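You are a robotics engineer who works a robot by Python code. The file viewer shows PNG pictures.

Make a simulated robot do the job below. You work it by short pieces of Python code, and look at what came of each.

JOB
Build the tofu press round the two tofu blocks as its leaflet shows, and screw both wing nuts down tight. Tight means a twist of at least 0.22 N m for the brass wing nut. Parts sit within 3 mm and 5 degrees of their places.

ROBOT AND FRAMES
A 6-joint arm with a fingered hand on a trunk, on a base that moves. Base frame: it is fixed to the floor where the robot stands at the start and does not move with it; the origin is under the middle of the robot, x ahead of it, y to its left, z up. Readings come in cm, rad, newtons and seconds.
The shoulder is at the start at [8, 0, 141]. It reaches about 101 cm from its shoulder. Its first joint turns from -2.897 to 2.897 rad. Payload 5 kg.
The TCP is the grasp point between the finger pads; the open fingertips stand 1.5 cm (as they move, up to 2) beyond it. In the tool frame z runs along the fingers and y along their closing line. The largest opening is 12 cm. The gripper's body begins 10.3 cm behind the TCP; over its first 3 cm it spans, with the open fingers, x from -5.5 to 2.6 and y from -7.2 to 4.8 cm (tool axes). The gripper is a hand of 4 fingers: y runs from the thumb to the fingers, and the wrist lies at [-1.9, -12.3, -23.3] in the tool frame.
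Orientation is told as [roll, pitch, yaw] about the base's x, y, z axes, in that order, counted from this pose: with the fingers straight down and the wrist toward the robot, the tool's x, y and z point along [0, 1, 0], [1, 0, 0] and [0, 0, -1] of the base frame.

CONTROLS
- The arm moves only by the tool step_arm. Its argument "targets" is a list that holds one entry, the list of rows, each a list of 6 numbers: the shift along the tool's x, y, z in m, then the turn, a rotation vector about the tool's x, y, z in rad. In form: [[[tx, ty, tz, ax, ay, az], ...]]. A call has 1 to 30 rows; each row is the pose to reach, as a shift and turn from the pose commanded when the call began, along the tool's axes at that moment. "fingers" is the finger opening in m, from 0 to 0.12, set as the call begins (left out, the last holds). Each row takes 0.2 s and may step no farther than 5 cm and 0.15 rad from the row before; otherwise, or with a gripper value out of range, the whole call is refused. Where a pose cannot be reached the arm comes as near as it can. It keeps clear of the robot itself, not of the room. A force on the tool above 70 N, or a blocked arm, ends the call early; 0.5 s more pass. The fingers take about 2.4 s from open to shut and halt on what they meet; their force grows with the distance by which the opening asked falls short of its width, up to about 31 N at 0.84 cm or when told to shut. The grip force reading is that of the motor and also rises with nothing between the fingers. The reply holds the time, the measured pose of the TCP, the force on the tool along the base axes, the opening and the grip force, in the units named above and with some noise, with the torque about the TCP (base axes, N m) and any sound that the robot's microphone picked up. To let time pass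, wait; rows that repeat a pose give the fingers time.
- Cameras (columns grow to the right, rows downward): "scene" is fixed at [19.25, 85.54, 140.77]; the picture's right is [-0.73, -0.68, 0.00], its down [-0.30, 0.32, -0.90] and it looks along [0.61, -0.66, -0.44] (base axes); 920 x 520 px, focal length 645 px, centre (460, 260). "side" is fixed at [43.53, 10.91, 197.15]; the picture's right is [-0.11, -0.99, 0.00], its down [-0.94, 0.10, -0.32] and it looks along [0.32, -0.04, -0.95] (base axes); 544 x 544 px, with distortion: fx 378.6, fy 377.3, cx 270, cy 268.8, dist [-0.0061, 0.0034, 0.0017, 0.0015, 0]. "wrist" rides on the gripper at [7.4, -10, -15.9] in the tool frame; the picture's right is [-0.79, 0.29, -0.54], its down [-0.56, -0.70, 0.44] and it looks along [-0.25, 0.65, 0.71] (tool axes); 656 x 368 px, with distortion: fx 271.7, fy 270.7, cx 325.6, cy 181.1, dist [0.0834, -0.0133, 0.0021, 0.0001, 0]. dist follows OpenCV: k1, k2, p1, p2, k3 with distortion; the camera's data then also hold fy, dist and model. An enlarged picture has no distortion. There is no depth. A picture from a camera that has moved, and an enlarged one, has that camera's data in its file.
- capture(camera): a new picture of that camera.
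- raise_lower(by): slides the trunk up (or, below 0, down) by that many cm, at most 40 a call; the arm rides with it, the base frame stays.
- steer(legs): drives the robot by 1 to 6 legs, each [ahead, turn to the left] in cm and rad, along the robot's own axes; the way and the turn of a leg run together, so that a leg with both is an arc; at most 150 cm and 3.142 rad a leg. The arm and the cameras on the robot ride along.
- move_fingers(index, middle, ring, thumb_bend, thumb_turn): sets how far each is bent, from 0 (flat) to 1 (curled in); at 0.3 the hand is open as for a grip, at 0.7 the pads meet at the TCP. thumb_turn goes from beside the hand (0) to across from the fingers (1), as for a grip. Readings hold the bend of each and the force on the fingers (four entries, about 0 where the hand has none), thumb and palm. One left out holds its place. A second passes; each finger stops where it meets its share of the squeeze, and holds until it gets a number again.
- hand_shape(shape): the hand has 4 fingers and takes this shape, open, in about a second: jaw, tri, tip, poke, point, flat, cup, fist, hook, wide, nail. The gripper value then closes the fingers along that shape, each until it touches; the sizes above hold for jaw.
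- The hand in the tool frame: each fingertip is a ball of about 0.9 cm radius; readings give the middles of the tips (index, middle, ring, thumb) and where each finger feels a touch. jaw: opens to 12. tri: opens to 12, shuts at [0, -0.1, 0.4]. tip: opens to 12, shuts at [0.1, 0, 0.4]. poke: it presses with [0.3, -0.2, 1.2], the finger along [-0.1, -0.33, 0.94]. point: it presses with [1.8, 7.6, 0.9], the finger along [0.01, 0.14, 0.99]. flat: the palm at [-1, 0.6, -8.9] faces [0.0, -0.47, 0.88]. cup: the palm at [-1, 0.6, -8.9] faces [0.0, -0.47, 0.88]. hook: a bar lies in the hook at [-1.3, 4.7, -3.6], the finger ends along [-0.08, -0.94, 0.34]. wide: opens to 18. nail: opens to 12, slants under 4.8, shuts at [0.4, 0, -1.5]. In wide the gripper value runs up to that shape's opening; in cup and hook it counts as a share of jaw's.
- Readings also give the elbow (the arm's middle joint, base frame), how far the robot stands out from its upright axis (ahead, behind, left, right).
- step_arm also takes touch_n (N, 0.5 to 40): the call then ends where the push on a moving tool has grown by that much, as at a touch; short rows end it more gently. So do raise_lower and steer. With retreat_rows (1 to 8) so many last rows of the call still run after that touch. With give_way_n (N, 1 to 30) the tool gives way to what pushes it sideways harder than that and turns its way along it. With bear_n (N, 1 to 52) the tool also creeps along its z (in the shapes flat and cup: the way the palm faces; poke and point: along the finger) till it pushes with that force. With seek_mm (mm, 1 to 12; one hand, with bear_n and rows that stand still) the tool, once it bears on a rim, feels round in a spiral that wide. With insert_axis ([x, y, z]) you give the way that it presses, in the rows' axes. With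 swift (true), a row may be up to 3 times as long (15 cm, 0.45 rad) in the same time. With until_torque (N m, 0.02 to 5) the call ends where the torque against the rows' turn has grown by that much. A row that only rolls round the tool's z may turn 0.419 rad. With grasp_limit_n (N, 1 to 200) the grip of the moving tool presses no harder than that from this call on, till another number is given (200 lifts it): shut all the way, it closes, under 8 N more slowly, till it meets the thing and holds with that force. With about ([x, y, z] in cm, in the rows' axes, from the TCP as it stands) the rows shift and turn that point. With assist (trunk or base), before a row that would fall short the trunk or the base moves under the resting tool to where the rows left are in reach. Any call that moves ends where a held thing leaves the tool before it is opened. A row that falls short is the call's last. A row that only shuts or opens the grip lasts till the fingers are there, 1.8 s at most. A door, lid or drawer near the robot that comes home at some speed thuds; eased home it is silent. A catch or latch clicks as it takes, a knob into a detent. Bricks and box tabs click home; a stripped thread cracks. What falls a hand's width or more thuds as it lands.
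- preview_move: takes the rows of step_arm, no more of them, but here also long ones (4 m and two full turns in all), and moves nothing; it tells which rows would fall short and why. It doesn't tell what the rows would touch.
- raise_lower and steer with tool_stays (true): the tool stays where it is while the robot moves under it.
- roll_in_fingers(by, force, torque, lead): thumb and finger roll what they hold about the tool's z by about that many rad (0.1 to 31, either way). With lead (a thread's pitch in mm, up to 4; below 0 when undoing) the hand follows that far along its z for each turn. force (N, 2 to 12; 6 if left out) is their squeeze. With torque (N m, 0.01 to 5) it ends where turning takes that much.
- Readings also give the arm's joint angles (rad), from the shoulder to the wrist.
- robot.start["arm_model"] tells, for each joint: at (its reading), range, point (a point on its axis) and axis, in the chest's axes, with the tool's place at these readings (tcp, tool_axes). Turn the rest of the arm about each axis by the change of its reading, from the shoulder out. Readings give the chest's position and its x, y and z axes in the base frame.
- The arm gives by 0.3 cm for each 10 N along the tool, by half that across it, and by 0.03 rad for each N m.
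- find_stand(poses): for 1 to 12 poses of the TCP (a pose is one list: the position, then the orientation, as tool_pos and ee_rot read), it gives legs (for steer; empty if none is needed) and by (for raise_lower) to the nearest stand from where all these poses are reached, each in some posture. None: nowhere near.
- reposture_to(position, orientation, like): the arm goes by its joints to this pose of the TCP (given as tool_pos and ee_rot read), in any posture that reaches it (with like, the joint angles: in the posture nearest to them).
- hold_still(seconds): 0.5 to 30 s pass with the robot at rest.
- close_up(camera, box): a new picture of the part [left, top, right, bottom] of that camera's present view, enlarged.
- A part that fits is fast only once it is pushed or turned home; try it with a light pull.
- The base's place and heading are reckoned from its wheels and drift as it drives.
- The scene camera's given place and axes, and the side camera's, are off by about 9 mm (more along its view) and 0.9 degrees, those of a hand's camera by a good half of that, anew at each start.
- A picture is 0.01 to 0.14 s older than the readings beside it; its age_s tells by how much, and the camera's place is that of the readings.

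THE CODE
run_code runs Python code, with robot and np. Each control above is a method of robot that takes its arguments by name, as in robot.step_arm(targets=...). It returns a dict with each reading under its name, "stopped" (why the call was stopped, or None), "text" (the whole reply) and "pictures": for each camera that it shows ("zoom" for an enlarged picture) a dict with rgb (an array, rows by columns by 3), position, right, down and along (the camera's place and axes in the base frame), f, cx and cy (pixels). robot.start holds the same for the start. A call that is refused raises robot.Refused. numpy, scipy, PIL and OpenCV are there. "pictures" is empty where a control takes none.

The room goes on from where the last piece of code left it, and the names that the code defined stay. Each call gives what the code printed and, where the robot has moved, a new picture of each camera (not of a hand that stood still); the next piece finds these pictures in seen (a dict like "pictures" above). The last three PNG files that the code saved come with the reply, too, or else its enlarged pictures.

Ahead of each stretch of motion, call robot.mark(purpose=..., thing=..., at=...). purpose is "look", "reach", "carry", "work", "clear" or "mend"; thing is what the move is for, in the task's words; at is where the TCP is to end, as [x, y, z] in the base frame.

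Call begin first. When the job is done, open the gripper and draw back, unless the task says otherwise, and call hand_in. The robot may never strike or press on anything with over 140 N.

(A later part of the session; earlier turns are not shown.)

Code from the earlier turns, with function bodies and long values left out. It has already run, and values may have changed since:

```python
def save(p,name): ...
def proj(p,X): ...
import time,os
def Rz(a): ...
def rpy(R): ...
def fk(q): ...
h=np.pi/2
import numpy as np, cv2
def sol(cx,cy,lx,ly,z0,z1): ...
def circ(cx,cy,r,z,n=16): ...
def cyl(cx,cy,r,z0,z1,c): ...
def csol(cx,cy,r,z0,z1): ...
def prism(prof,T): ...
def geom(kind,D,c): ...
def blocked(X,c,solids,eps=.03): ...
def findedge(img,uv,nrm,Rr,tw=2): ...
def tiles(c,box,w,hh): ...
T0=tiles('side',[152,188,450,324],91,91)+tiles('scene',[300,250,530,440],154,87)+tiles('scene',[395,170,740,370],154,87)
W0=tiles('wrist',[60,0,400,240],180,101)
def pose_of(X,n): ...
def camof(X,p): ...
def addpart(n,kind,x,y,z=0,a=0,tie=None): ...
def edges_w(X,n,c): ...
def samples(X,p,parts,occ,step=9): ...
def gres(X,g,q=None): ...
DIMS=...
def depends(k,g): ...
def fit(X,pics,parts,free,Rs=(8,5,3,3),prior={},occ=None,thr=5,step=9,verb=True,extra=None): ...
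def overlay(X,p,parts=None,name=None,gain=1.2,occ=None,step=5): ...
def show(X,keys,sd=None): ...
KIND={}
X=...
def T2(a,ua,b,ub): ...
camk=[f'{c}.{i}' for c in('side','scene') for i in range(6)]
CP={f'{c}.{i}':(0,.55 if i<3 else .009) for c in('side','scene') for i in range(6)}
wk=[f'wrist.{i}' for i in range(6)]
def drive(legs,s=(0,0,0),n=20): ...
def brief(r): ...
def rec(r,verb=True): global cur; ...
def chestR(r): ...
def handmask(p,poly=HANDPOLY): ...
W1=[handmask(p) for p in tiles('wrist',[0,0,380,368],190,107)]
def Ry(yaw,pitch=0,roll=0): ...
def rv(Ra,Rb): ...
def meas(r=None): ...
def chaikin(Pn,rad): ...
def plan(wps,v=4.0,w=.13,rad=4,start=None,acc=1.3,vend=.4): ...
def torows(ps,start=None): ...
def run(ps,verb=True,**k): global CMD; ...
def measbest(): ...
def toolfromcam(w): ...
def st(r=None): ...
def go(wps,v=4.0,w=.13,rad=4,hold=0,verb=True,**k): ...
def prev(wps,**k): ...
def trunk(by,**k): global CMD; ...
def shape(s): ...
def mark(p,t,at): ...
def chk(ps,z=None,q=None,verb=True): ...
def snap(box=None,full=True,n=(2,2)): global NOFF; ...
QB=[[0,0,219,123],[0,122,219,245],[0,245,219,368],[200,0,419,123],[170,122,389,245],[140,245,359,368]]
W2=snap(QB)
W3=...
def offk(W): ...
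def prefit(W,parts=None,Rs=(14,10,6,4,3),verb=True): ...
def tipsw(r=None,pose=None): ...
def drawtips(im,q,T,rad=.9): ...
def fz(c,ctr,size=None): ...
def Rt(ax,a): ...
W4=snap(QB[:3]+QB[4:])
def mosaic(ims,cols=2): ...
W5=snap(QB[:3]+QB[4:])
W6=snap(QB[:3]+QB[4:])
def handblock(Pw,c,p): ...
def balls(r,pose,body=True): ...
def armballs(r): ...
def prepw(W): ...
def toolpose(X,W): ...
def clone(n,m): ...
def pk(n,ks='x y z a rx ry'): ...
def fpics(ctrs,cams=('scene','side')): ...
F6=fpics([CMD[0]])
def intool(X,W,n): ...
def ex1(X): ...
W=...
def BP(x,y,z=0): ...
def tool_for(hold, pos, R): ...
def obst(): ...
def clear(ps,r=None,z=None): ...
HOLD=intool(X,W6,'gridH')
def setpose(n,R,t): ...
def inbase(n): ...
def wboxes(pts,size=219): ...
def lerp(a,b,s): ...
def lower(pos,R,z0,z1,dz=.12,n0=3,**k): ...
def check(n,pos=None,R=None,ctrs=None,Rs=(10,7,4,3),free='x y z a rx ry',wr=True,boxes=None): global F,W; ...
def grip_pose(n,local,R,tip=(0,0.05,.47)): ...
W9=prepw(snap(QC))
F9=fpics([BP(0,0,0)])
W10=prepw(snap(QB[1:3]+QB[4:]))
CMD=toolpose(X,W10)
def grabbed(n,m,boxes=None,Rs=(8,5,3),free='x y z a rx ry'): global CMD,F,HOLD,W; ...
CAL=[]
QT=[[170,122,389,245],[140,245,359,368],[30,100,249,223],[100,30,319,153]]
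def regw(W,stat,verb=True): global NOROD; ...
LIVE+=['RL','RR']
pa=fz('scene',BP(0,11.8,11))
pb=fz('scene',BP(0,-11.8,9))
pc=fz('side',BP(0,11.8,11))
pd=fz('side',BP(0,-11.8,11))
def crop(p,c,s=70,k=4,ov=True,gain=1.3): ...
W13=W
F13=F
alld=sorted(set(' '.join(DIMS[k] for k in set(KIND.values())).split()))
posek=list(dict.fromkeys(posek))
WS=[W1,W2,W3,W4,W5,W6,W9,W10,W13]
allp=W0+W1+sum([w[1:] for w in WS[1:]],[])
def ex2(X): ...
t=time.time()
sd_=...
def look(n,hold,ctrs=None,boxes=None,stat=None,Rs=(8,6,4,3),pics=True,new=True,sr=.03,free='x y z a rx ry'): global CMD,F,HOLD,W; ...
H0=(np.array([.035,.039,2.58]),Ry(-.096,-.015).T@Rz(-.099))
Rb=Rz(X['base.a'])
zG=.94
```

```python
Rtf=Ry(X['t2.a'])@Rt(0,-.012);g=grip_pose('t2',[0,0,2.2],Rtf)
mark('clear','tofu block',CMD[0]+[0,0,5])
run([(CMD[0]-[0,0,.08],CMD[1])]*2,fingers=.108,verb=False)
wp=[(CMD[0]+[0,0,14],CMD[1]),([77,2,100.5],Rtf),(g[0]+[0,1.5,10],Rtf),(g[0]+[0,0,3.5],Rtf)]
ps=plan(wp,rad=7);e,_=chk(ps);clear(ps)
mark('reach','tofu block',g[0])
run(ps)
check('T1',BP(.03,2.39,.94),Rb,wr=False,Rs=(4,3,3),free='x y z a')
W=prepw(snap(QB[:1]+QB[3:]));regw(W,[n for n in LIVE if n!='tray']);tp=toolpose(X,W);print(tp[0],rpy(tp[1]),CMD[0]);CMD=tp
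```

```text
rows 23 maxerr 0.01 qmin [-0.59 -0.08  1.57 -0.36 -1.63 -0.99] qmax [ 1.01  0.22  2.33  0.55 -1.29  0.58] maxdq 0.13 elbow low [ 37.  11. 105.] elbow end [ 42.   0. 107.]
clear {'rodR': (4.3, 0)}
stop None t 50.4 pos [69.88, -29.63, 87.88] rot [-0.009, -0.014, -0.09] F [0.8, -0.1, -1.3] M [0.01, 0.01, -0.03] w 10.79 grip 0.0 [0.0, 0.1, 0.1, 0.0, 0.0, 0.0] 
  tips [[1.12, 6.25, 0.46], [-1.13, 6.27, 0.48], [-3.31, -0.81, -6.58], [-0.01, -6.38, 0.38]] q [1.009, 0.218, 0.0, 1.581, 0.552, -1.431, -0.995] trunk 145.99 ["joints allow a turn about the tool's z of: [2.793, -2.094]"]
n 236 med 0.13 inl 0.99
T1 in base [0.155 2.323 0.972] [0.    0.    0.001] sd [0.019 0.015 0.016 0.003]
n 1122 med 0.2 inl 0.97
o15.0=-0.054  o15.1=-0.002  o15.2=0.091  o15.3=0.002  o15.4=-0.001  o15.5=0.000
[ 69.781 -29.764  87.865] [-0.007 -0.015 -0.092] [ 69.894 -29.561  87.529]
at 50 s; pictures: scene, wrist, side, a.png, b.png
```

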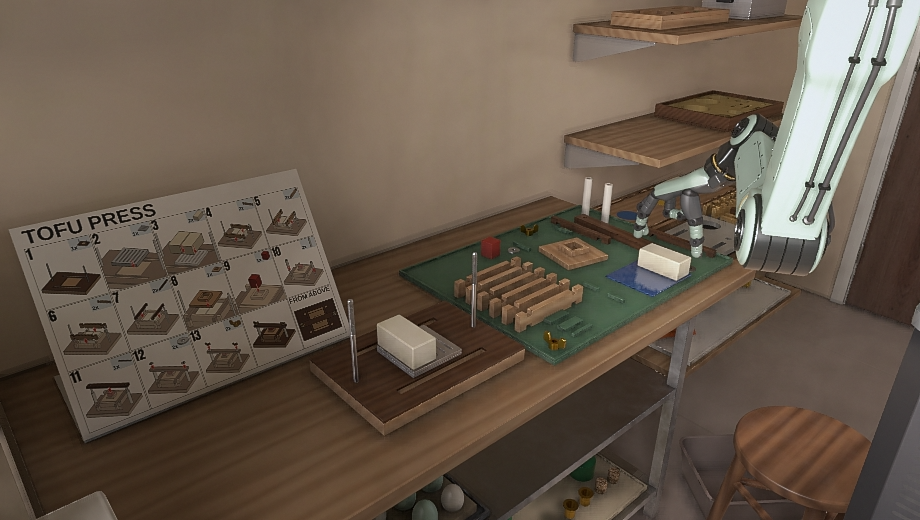

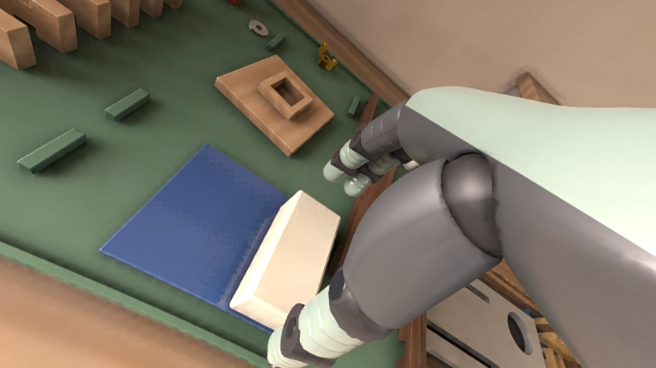

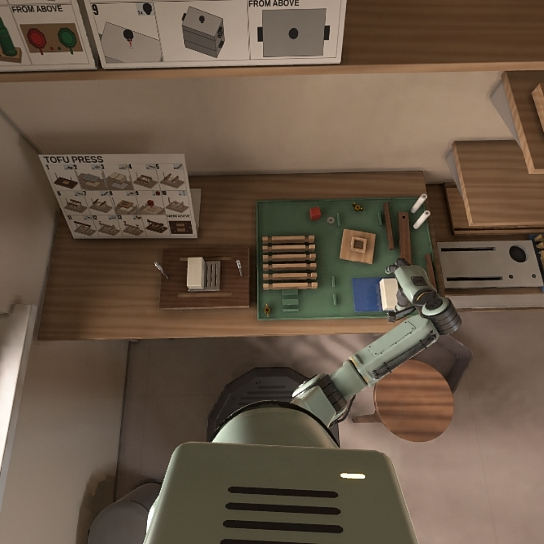

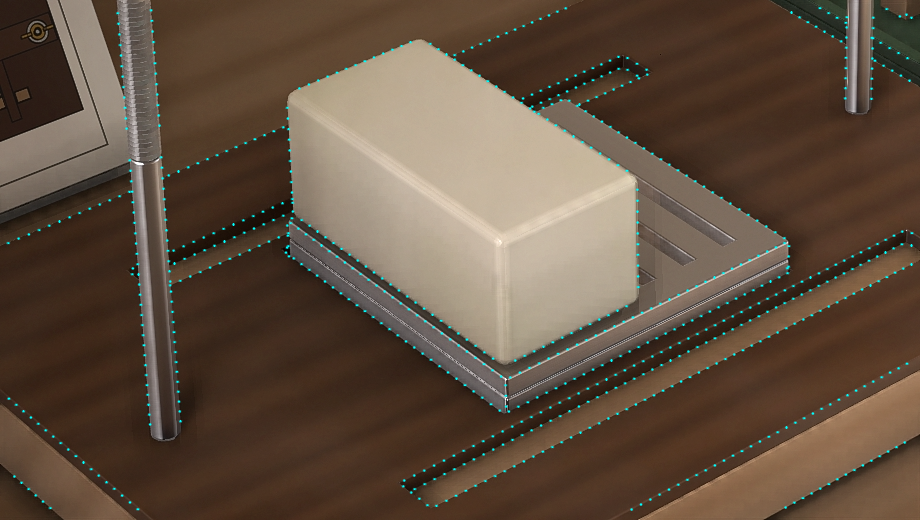

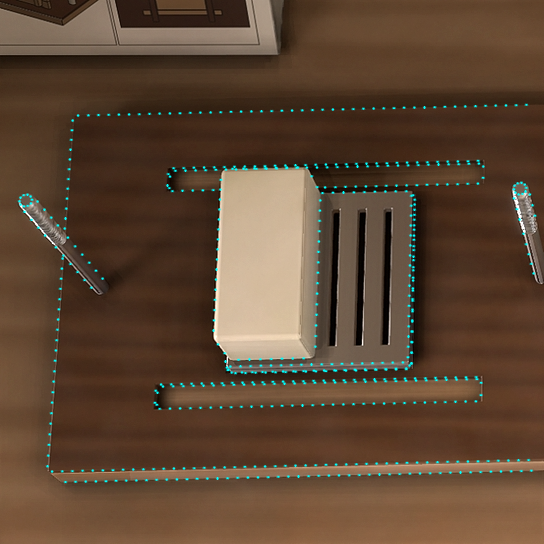

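```python
def grabbed(n,m,boxes=None,Rs=(8,5,3),free='x y z a rx ry',ctrs=None):
    global CMD,HOLD,W,F
    clone(n,m);W=prepw(snap(boxes or QB));F=fpics(ctrs or [pose_of(X,m)[1]])
    regw(W,[x for x in LIVE if x!=m and x!='tray'])
    t0=pose_of(X,m)[1];a0=X[m+'.a']
    fit(X,W[1:]+F,[m],pk(m,free),Rs=Rs,prior={x:(X[x],.3 if i<3 else .03) for i,x in enumerate(pk(m))},step=6)
    tp=toolpose(X,W);print('moved',pose_of(X,m)[1]-t0,round(X[m+'.a']-a0,3),round(X[m+'.rx'],3),round(X[m+'.ry'],3),'tool',tp[0],rpy(tp[1]),'cmd',CMD[0],rpy(CMD[1]))
    CMD=tp;HOLD=intool(X,W,m);print('hold',HOLD[0]);CAL.append((W,F))
go([g],v=2,verb=False)
run([g]*4,fingers=0,grasp_limit_n=5)
grabbed('t2','T2',boxes=QB[3:],Rs=(5,4,3))
if cur['finger_force']>3:
    hv=tool_for(HOLD,BP(0,-2.75,zG+1.8),Rb)
    wp=[(CMD[0]+[0,0,8],CMD[1]),([76,0,102.8],hv[1]),(np.r_[hv[0][:2]+[0,.3],103],hv[1]),(hv[0]+[0,0,7],hv[1]),hv]
    ps=plan(wp,v=3.6,rad=4.5,acc=1.);e,_=chk(ps);clear(ps);print(np.array([p for p,R in ps]).round(1).tolist())
```

```text
stop None t 53.4 pos [70.07, -29.52, 84.05] rot [-0.001, -0.017, -0.099] F [0.1, -0.3, -0.8] M [0.0, -0.08, -0.01] w 8.94 grip 4.7 [2.8, 2.4, 0.1, 0.0, 4.9, 0.1] 
  tips [[1.1, 5.27, 0.44], [-1.16, 5.26, 0.51], [-3.33, -0.74, -7.44], [0.09, -5.59, 0.32]] q [1.005, 0.213, 0.0, 1.477, 0.565, -1.337, -1.044] trunk 145.99 ['mean force: [0.08, -0.02, 0.05]', 'touch: [[1.15, 4.64, 0.46], [-1.11, 4.6, 0.45], -, [0.01, -4.85, 0.29]]', "joints allow a turn about the tool's z of: [3.665, -1.745]"]
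n 513 med 0.22 inl 0.92
o16.0=0.113  o16.1=0.018  o16.2=0.036  o16.3=0.001  o16.4=-0.000  o16.5=0.000
n 216 med 0.08 inl 0.98
moved [-0.068 -0.009  0.01 ] 0.002 -0.004 0.005 tool [ 69.961 -29.563  83.99 ] [ 0.001 -0.018 -0.098] cmd [ 69.894 -29.561  84.029] [-0.    -0.012 -0.096]
hold [-0.022 -0.123  2.619]
rows 26 maxerr 0.0 qmin [-0.47 -0.05  1.5  -0.29 -1.68 -1.03] qmax [ 1.01  0.22  2.39  0.56 -1.26  0.46] maxdq 0.12 elbow low [ 38.  11. 105.] elbow end [ 38.  12. 105.]
clear {'rodR': (3.7, 40)}
[[70.0, -29.6, 85.1], [70.0, -29.6, 87.1], [70.0, -29.2, 90.1], [70.5, -27.0, 92.7], [71.1, -23.8, 94.1], [71.8, -20.6, 95.3], [72.5, -17.3, 96.5], [73.1, -14.1, 97.7], [73.8, -10.8, 98.9], [74.5, -7.5, 100.0], [75.1, -4.3, 101.2], [75.8, -1.0, 102.2], [76.7, 2.4, 102.7], [77.6, 5.9, 102.8], [78.5, 9.3, 102.9], [79.4, 12.7, 102.9], [80.3, 16.1, 102.9], [81.2, 19.5, 103.0], [82.1, 22.9, 102.6], [82.6, 24.9, 100.1], [82.7, 24.9, 96.7], [82.7, 24.8, 93.8], [82.7, 24.8, 91.6], [82.7, 24.8, 89.9], [82.7, 24.8, 88.8], [82.7, 24.8, 88.3]]
at 53 s; pictures: scene, wrist, side, 225_zoom.png, 226_zoom.png, 227_zoom.png
```

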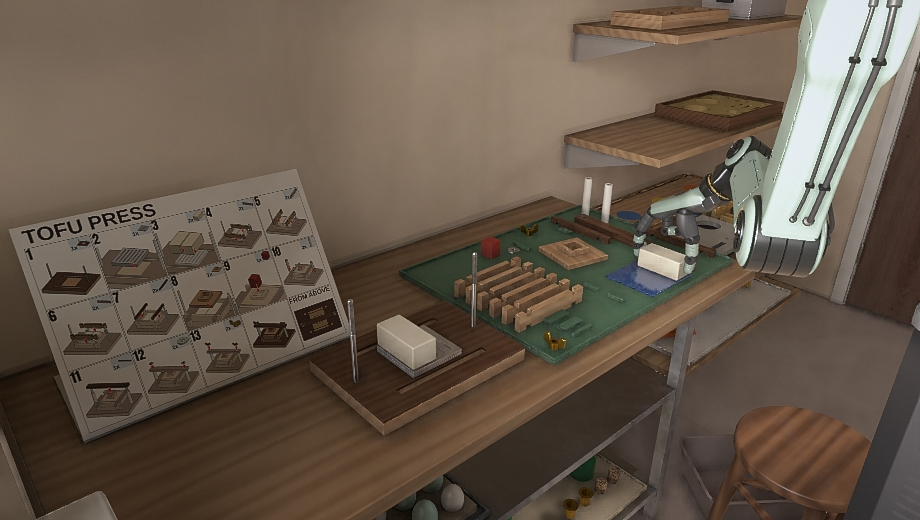

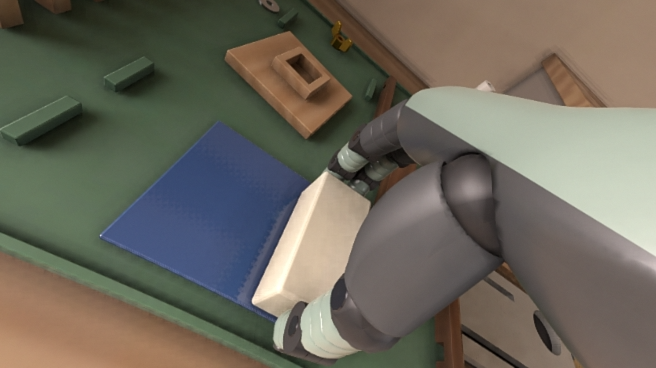

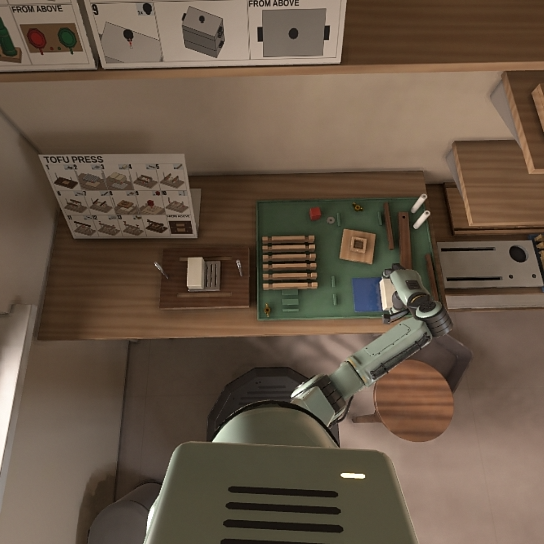

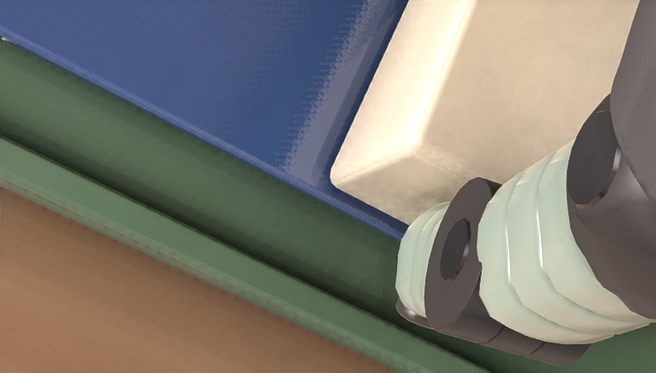

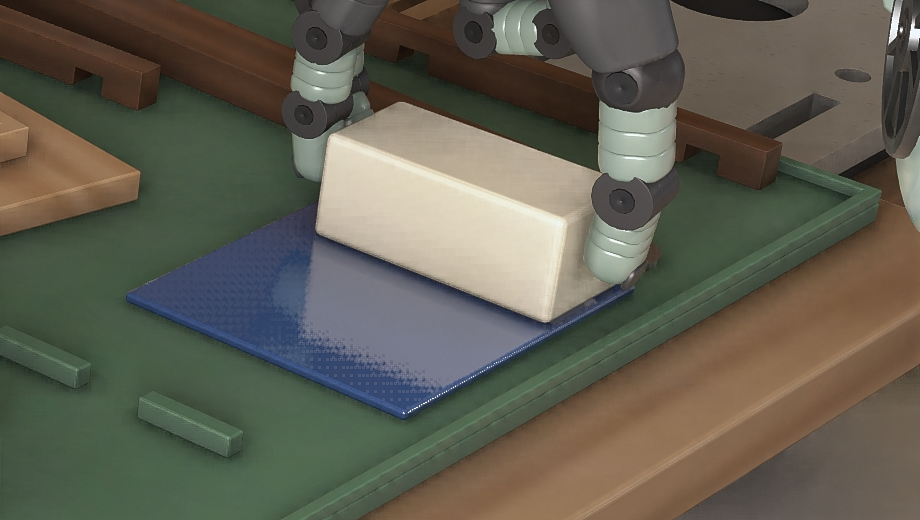

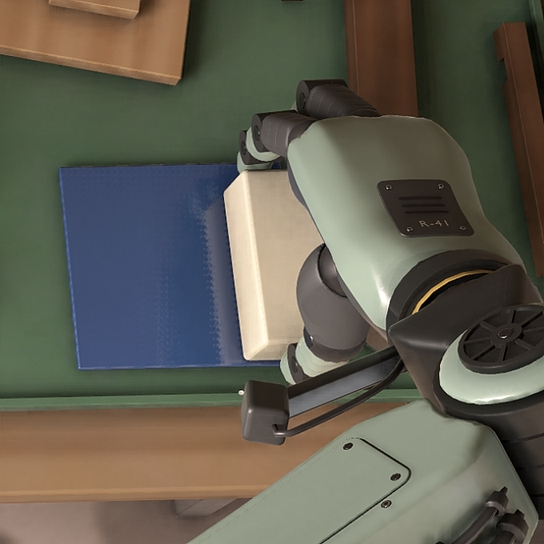

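```python
hv=tool_for(HOLD,BP(0,-2.95,zG+1.8),Rb)
wp=[(CMD[0]+[0,0,8],CMD[1]),([76,0,102.8],hv[1]),(np.r_[hv[0][:2],103],hv[1]),(hv[0]+[0,0,7],hv[1]),hv]
ps=plan(wp,v=3.6,rad=4.5,acc=1.)
mark('carry','tofu block',tool_for(HOLD,BP(0,-2.4,zG),Rb)[0])
run(ps)
look('T2',HOLD,boxes=QT[:2],Rs=(5,4,3),sr=.015,pics=2)
```

```text
stop None t 58.9 pos [82.82, 24.56, 88.34] rot [0.006, -0.014, -0.098] F [-0.7, -1.1, -0.8] M [0.01, -0.01, -0.01] w 9.07 grip 5.4 [2.9, 2.5, 0.0, 0.0, 5.3, 0.0] 
  tips [[1.1, 5.27, 0.44], [-1.16, 5.26, 0.51], [-3.33, -0.57, -7.6], [0.05, -5.6, 0.44]] q [-0.454, -0.038, 0.0, 1.909, -0.281, -1.271, 0.454] trunk 145.99 ['touch: [[1.12, 4.63, 0.55], [-1.03, 4.65, 0.42], -, [-0.02, -4.74, 0.43]]', "joints allow a turn about the tool's z of: [1.396, -2.269]"]
n 1036 med 0.28 inl 0.93
o17.0=0.019  o17.1=0.019  o17.2=0.108  o17.3=0.002  o17.4=0.002  o17.5=-0.001
n 142 med 0.41 inl 0.96
tool [82.792 24.712 88.348] [ 0.007 -0.014 -0.1  ] cmd [82.649 24.631 88.265] [ 0.006 -0.022 -0.098]
hold shift [ 0.034 -0.002  0.04 ] [ 0.008 -0.004 -0.009]
in base [ 0.112 -2.816  2.785] [ 0.01   0.004 -0.01 ] sd [0.021 0.017 0.022 0.003 0.009 0.006]
at 59 s; pictures: scene, wrist, side, a.png, c.png, b.png
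```

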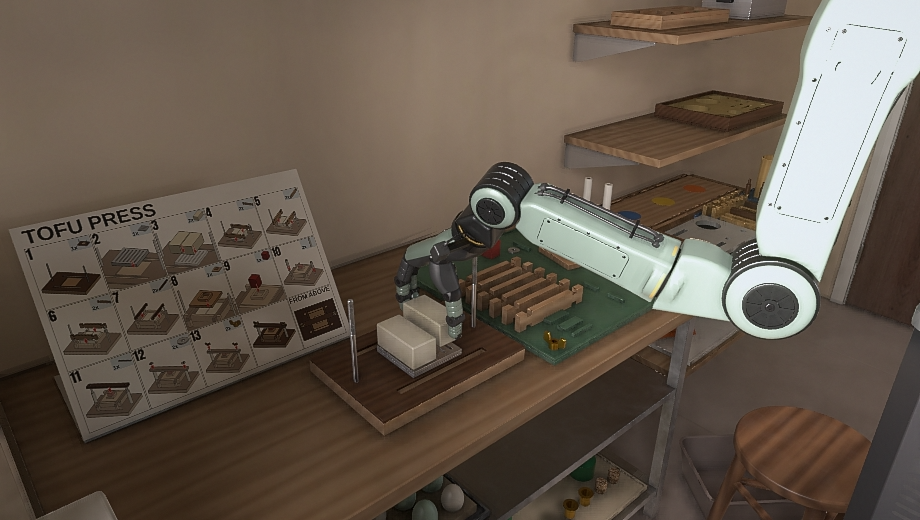

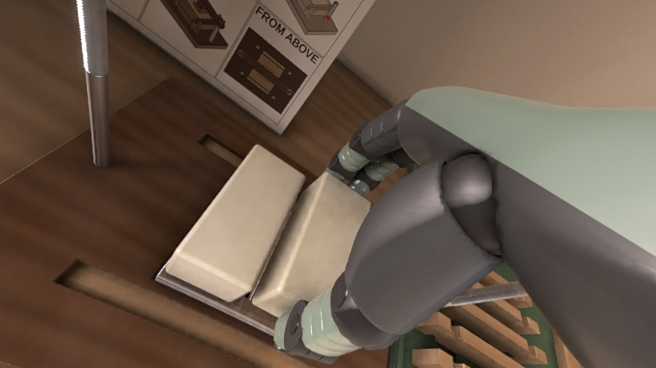

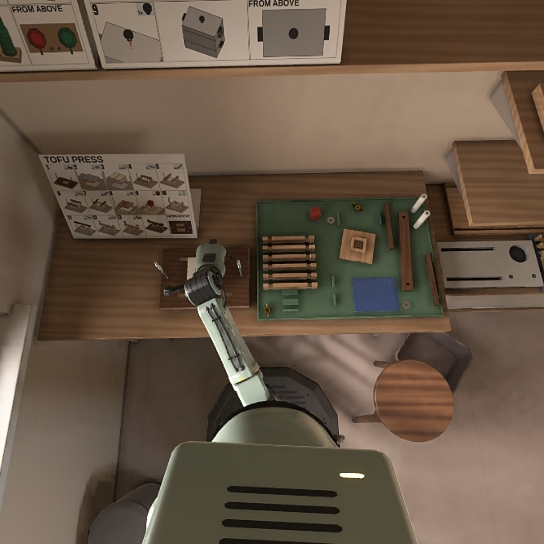

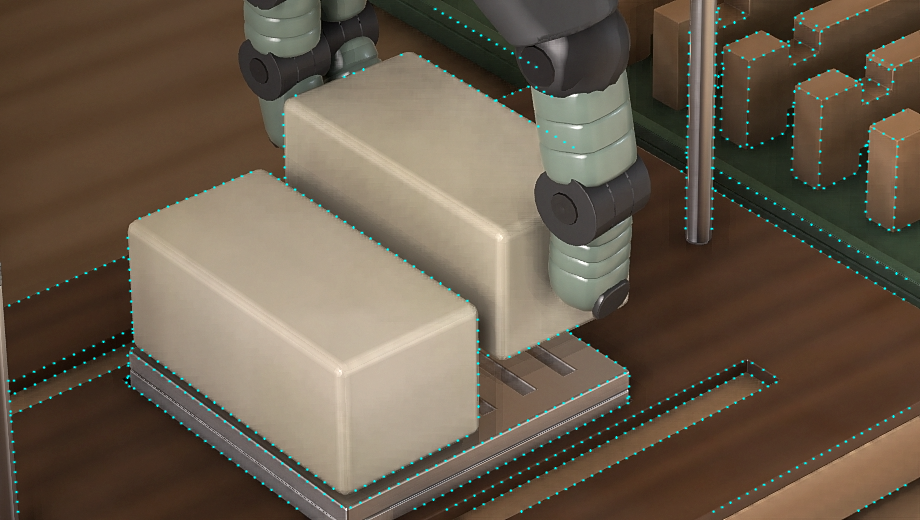

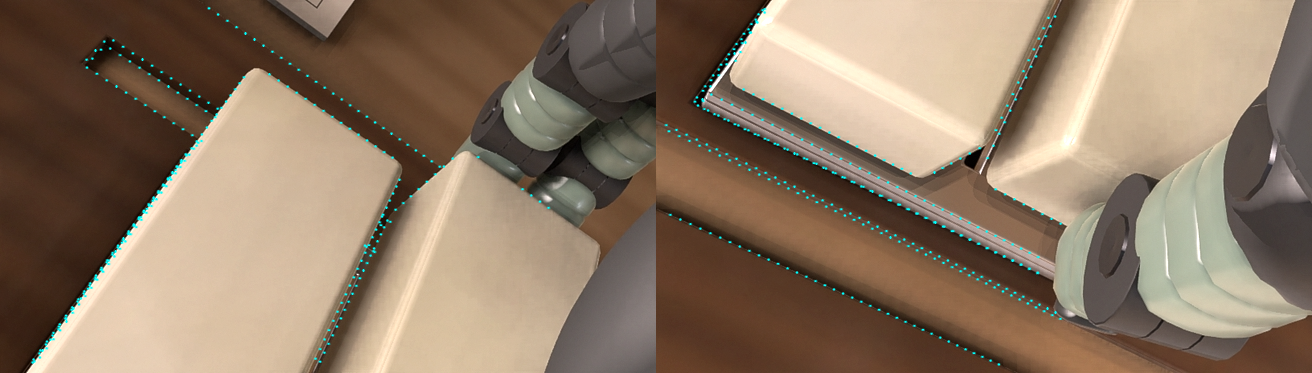

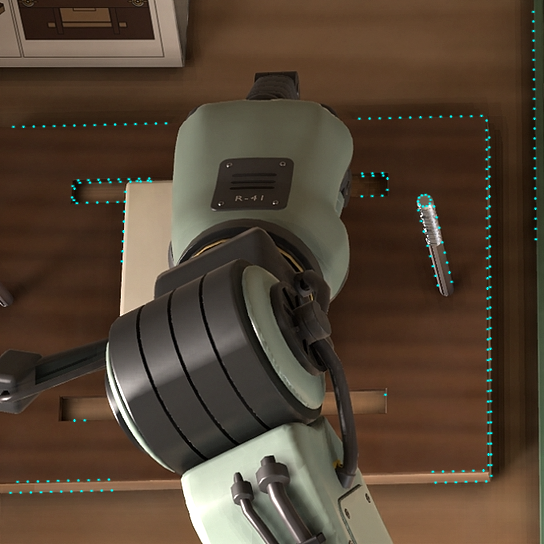

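```python
r=lower(BP(-.05,-2.42,zG),Rb,.35,-.3,n0=4,touch_n=2.6)
look('T2',HOLD,boxes=QT[:2],Rs=(4,3,3),sr=.015)
```

```text
stop stopped in row 8: the force on the tool changed by as much as was asked; the commanded pose now lies on the row's line, as far along as the tool got t 61.1 pos [82.66, 25.21, 86.63] rot [0.001, -0.019, -0.088] F [0.1, 0.2, -1.4] M [0.0, -0.01, -0.01] w 9.11 grip 4.8 [2.9, 2.4, 0.0, 0.0, 5.4, 0.0] 
  tips [[1.1, 5.27, 0.44], [-1.16, 5.26, 0.51], [-3.33, -0.57, -7.6], [0.05, -5.6, 0.44]] q [-0.471, -0.045, 0.0, 1.866, -0.297, -1.222, 0.476] trunk 145.99 ['touch: [[1.19, 4.58, 0.44], [-1.1, 4.65, 0.39], -, [0.09, -4.81, 0.38]]', "joints allow a turn about the tool's z of: [1.396, -2.443]", "stopped in row 8: the force on the tool changed by as much as was asked; the commanded pose now lies on the row's line, as far along as the tool got"]
n 1055 med 0.4 inl 0.92
o18.0=0.119  o18.1=0.057  o18.2=-0.007  o18.3=0.002  o18.4=0.003  o18.5=-0.001
n 71 med 0.11 inl 0.99
tool [82.649 25.232 86.609] [ 0.    -0.016 -0.091] cmd [82.53  25.175 86.616] [-0.001 -0.019 -0.09 ]
hold shift [-0.035  0.025  0.039] [-0.004 -0.     0.003]
in base [-0.047 -2.368  1.006] [-0.001  0.001  0.002] sd [0.021 0.038 0.027 0.007 0.012 0.006]
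at 61 s; pictures: scene, wrist, side, a.png, c.png
```

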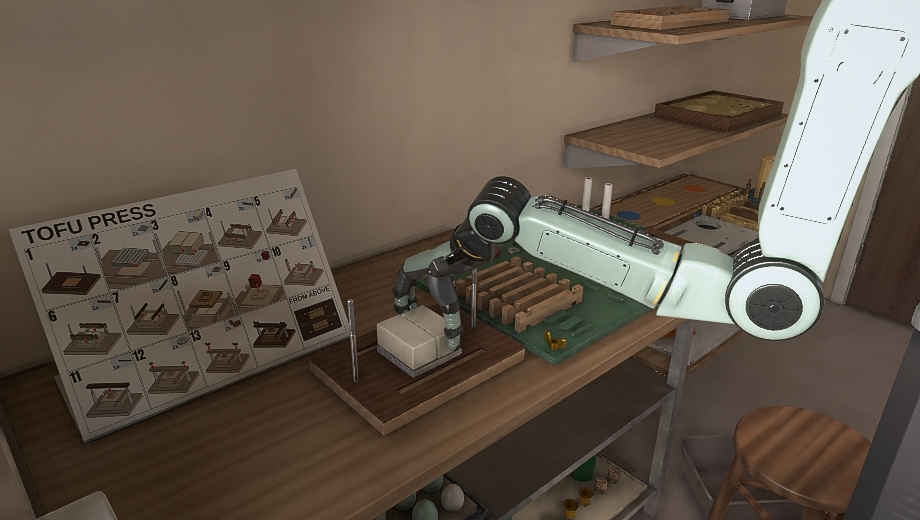

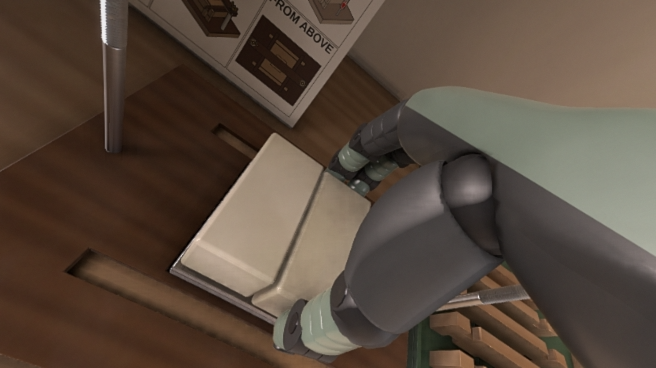

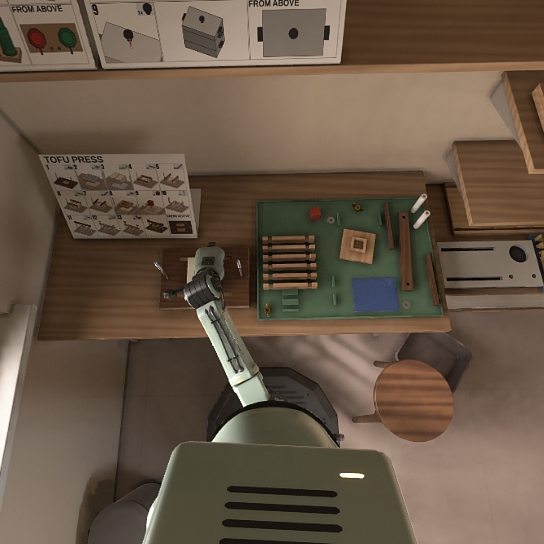

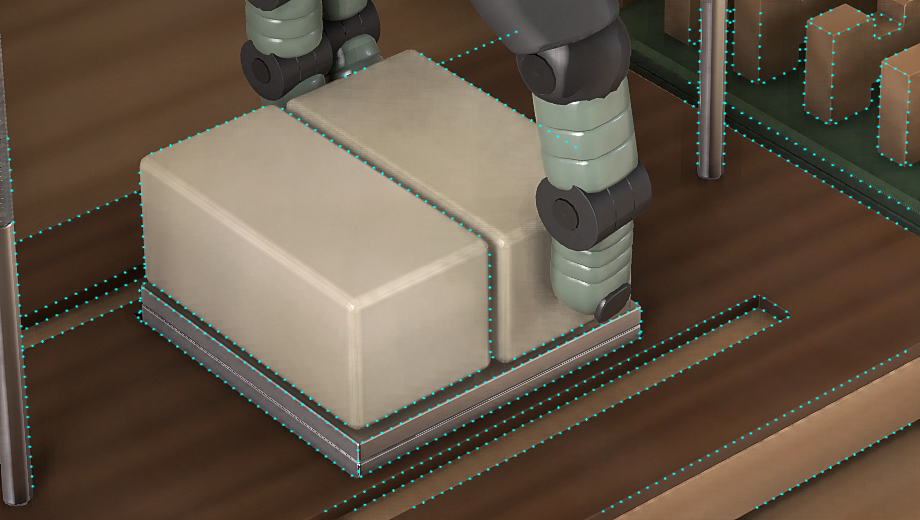

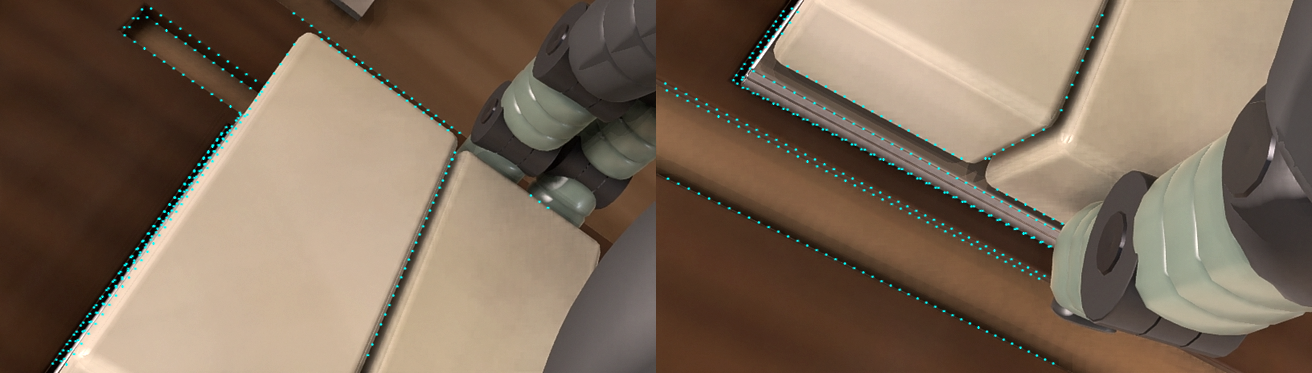

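```python
mark('clear','tofu block',CMD[0]+[0,0,5])
run([(CMD[0]-[0,0,.05],CMD[1])]*2,fingers=.108,verb=False)
Rs1=Ry(h+X['s1.a'])@Rt(1,-.26)
c=pose_of(X,'s1')[1];hvp=np.r_[c[:2],90.5]
wp=[(CMD[0]+[0,.5,15],CMD[1]),([90,12,101],Ry(.6)@Rt(1,-.15)),(hvp+[0,1,4],Rs1),(hvp,Rs1)]
ps=plan(wp,rad=6);e,_=chk(ps);clear(ps);chk(ps+[(hvp-[0,0,9],Rs1)])
if e<.1:
    mark('reach','wall slat',hvp-[0,0,9])
    run(ps);shape('wide')
    for n in('T1','T2'):check(n,wr=False,Rs=(5,3,3),free='x y z a')
```

```text
rows 20 maxerr 0.01 qmin [-0.48 -0.04  1.27 -0.29 -1.76 -1.89] qmax [ 0.34  0.47  2.15  0.7  -1.25  0.47] maxdq 0.19 elbow low [ 38.  12. 105.] elbow end [ 56.   2. 112.]
clear {'rodR': (3.1, 30)}
rows 21 maxerr 0.01 qmin [-0.48 -0.04  0.97 -0.29 -1.76 -2.07] qmax [ 0.34  0.49  2.15  0.7  -1.25  0.47] maxdq 0.3 elbow low [ 38.  12. 105.] elbow end [ 57.   2. 112.]
stop None t 67.0 pos [92.42, -0.59, 90.56] rot [-0.269, -0.002, 1.478] F [-0.1, -0.1, 0.1] M [0.0, -0.02, 0.02] w 10.83 grip 0.1 [0.0, 0.1, 0.0, 0.1, 0.1, 0.0] 
  tips [[1.1, 6.32, 0.48], [-1.12, 6.34, 0.55], [-3.34, -0.84, -6.7], [-0.01, -6.42, 0.42]] q [0.339, 0.469, 0.0, 1.279, 0.7, -1.712, -1.892] trunk 145.99 ["joints allow a turn about the tool's z of: [4.014, -1.047]"]
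stop None t 67.9 pos [92.4, -0.56, 90.59] rot [-0.27, 0.001, 1.477] F [-0.9, -0.1, 0.0] M [-0.01, 0.02, 0.02] w 17.95 grip 0.1 [0.1, 0.1, 0.0, 0.0, 0.1, 0.0] 
  tips [[0.81, 9.79, -1.91], [-1.46, 9.67, -1.66], [-3.85, 9.39, -1.9], [-0.11, -10.03, -1.93]] q [0.339, 0.469, 0.0, 1.281, 0.7, -1.714, -1.89] trunk 145.99 []
n 210 med 0.29 inl 1.0
T1 in base [0.166 2.322 0.961] [0. 0. 0.] sd [0.023 0.019 0.02  0.003]
n 181 med 0.13 inl 1.0
T2 in base [-0.035 -2.377  0.971] [-0.001  0.001  0.009] sd [0.019 0.016 0.017 0.004]
at 68 s; pictures: scene, wrist, side, a.png, b.png
```

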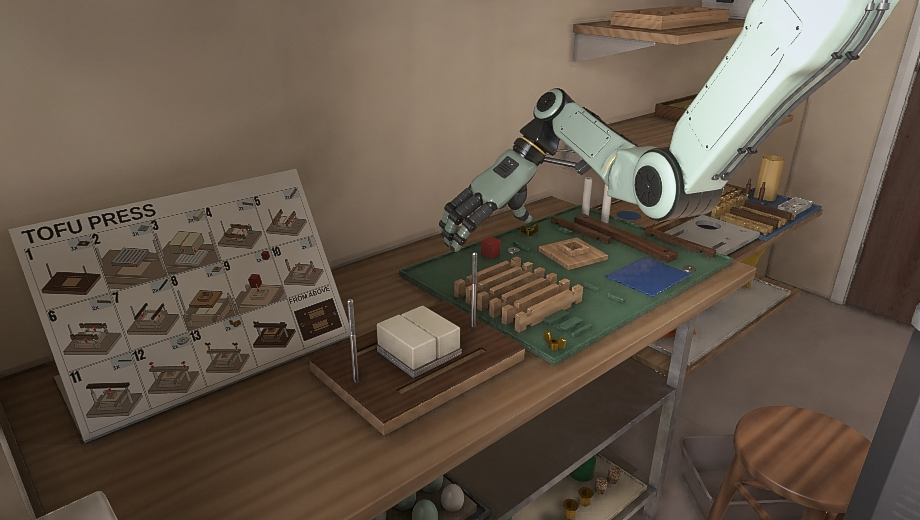

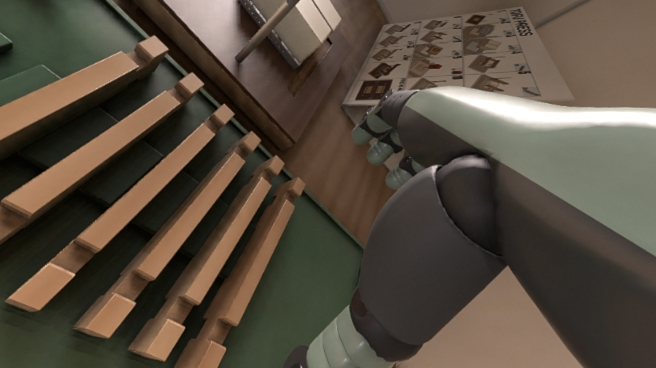

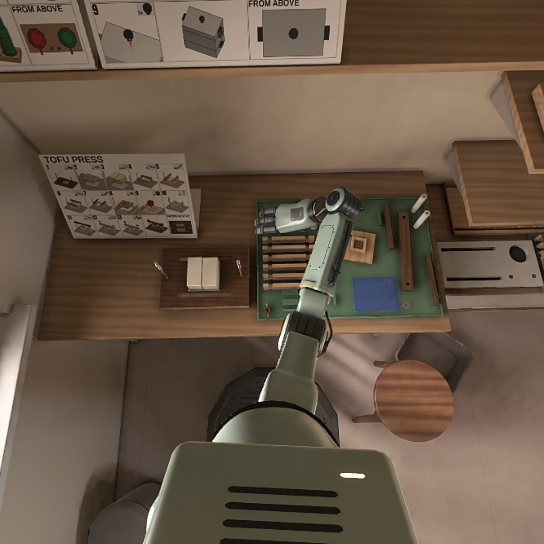

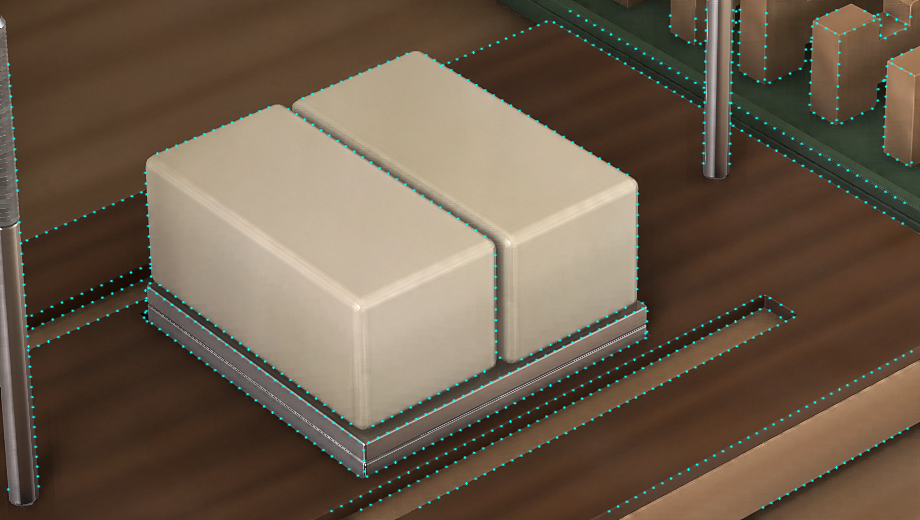

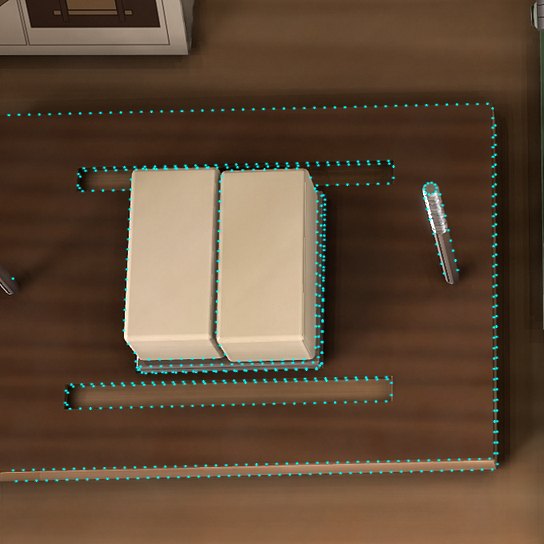

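```python
W=prepw(snap(QB));regw(W,[n for n in LIVE if n!='tray']);tp=toolpose(X,W);print(tp[0],rpy(tp[1]),CMD[0]);CMD=tp;CAL.append((W,[]))
T=tipsw(pose=CMD);print(T)
p=fz('scene',CMD[0]+[0,0,2],170);save(drawtips(np.clip(p['rgb']*1.3,0,255).astype(np.uint8),camof(X,p),T),'a.png')
p=fz('side',CMD[0]+[0,0,2],100);save(drawtips(np.clip(p['rgb']*1.3,0,255).astype(np.uint8),camof(X,p),T),'b.png')
p=dict(robot.close_up(camera='wrist',box=[320,80,460,200])['pictures']['zoom'],cam='wrist');save(drawtips(np.clip(p['rgb']*1.3,0,255).astype(np.uint8),camof(X,p),tipsw(pose=toolfromcam(p))),'c.png')
```

```text
n 4014 med 0.24 inl 0.95
o19.0=-0.030  o19.1=-0.022  o19.2=0.003  o19.3=-0.000  o19.4=0.001  o19.5=0.001
[92.546 -0.687 90.624] [-0.269  0.001  1.476] [92.385 -0.6   90.5  ]
[[ 92.192   9.183  92.24 ]
 [ 94.426   8.85   92.601]
 [ 96.63    8.36   93.467]
 [ 91.19  -10.631  92.526]]
at 68 s; pictures: a.png, b.png, c.png
```

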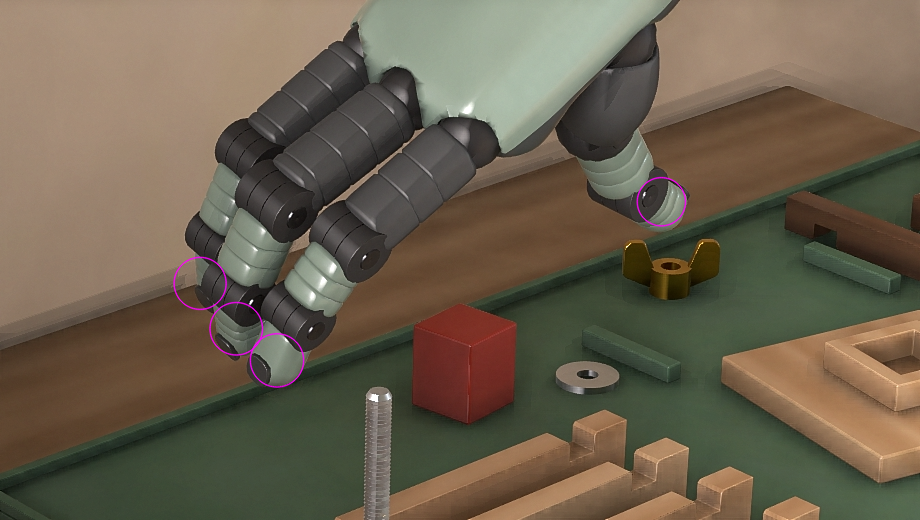

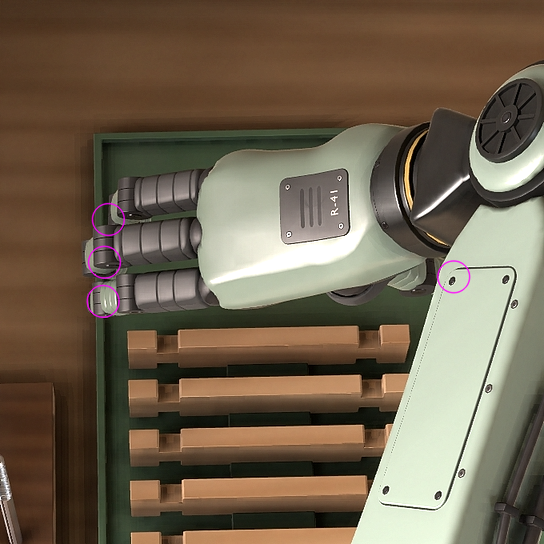

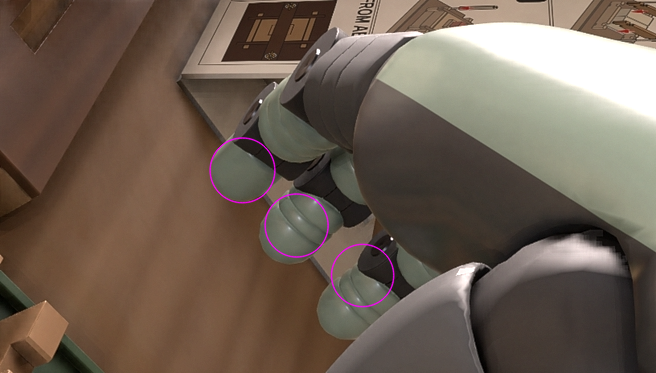

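```python
pS=fz('scene',T[3]+[0,2,3]);pI=fz('scene',T[0]+[0,-1,2])
def gridtool(p,x0,pose,ys,zs,k=3,c=None,s=130):
    im=crop(p,c,s,k,False,1.5);u0=proj(camof(X,p),c)[0].astype(int)-s
    for y in ys:
        for z in zs:
            u=(proj(camof(X,p),pose[1]@np.array([x0,y,z])+pose[0])[0]-u0)*k
            cv2.circle(im,(int(u[0]),int(u[1])),2,(0,255,255),-1)
            if y%2==0 and z%2==0:cv2.putText(im,f'{y},{z}',(int(u[0])+2,int(u[1])-2),0,.38,(255,255,0),1)
    return im
save(mosaic([gridtool(pS,-.1,CMD,range(-12,-3),range(-10,1),c=T[3]+[0,2,3]),gridtool(pI,.8,CMD,range(3,12),range(-10,1),c=T[0]+[0,-1.5,3])]),'a.png')
print(cur['bend'])
p=dict(robot.close_up(camera='wrist',box=[260,250,440,368])['pictures']['zoom'],cam='wrist');save(drawtips(np.clip(p['rgb']*1.3,0,255).astype(np.uint8),camof(X,p),tipsw(pose=toolfromcam(p))),'c.png')
```

```text
[0.14, 0.17, 0.16, 0.0, 1.0]
at 68 s; pictures: a.png, c.png
```

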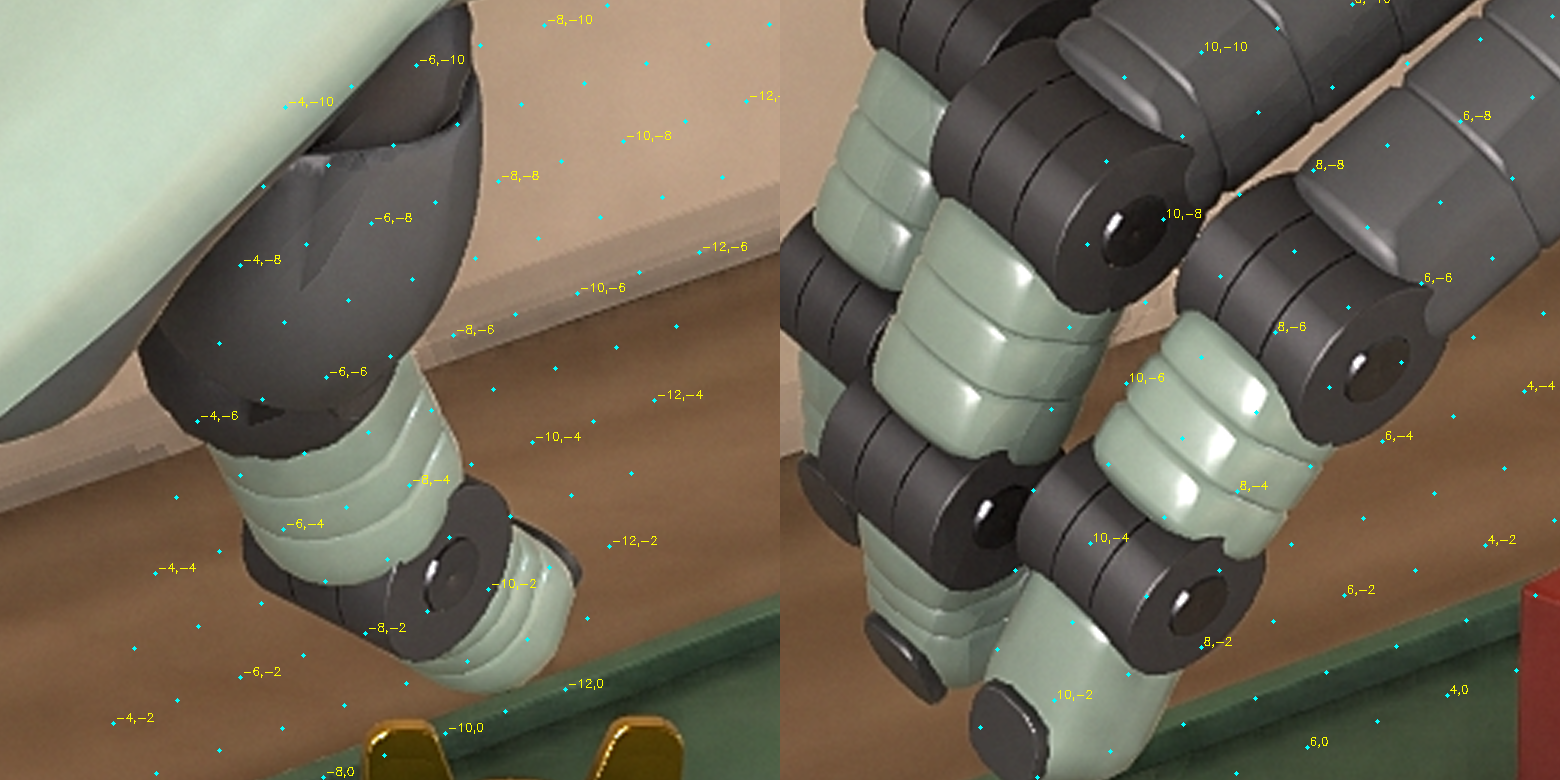

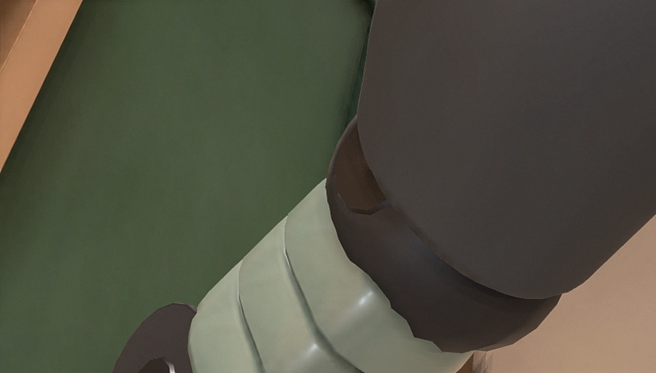

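```python
Rn,tn=pose_of(X,'s1');hvp=tn+Rn@[0,7,7.0];Rp=Ry(X['s1.a'])
mark('reach','wall slat',hvp-[0,0,4.4])
shape('tri')
wp=[(hvp+[0,-1,2.5],Ry(.25)),(hvp,Rp)]
ps=plan(wp,rad=3);e,_=chk(ps);clear(ps)
if e<.1: run(ps,fingers=.018)
```

```text
stop None t 68.8 pos [92.42, -0.59, 90.73] rot [-0.27, 0.001, 1.477] F [0.1, -0.8, 0.6] M [0.01, 0.03, 0.02] w 11.51 grip 0.0 [0.0, 0.0, 0.0, 0.0, 0.0, 0.1] 
  tips [[1.08, 6.94, 0.37], [-1.2, 6.99, 0.46], [-3.3, -0.69, -5.93], [0.32, -7.1, 0.19]] q [0.34, 0.468, 0.0, 1.283, 0.7, -1.714, -1.89] trunk 145.99 []
rows 16 maxerr 0.01 qmin [ 0.03  0.17  1.29  0.02 -1.69 -1.85] qmax [ 0.33  0.46  1.66  0.69 -1.18 -0.04] maxdq 0.15 elbow low [ 47.  10. 107.] elbow end [ 47.  10. 107.]
clear {'rodR': (5.9, 58)}
stop None t 72.4 pos [93.06, 6.37, 87.93] rot [0.001, 0.0, -0.092] F [-0.3, -0.8, 0.1] M [0.0, -0.01, 0.0] w 1.73 grip 0.0 [0.0, 0.1, 0.0, 0.0, 0.0, 0.0] 
  tips [[1.06, 1.79, 0.5], [-1.06, 1.78, 0.63], [-3.25, -0.82, -6.48], [-0.05, -1.92, 0.45]] q [0.031, 0.171, 0.0, 1.655, 0.026, -1.182, -0.044] trunk 145.99 ["joints allow a turn about the tool's z of: [2.443, -2.269]"]
at 72 s; pictures: scene, wrist, side
```

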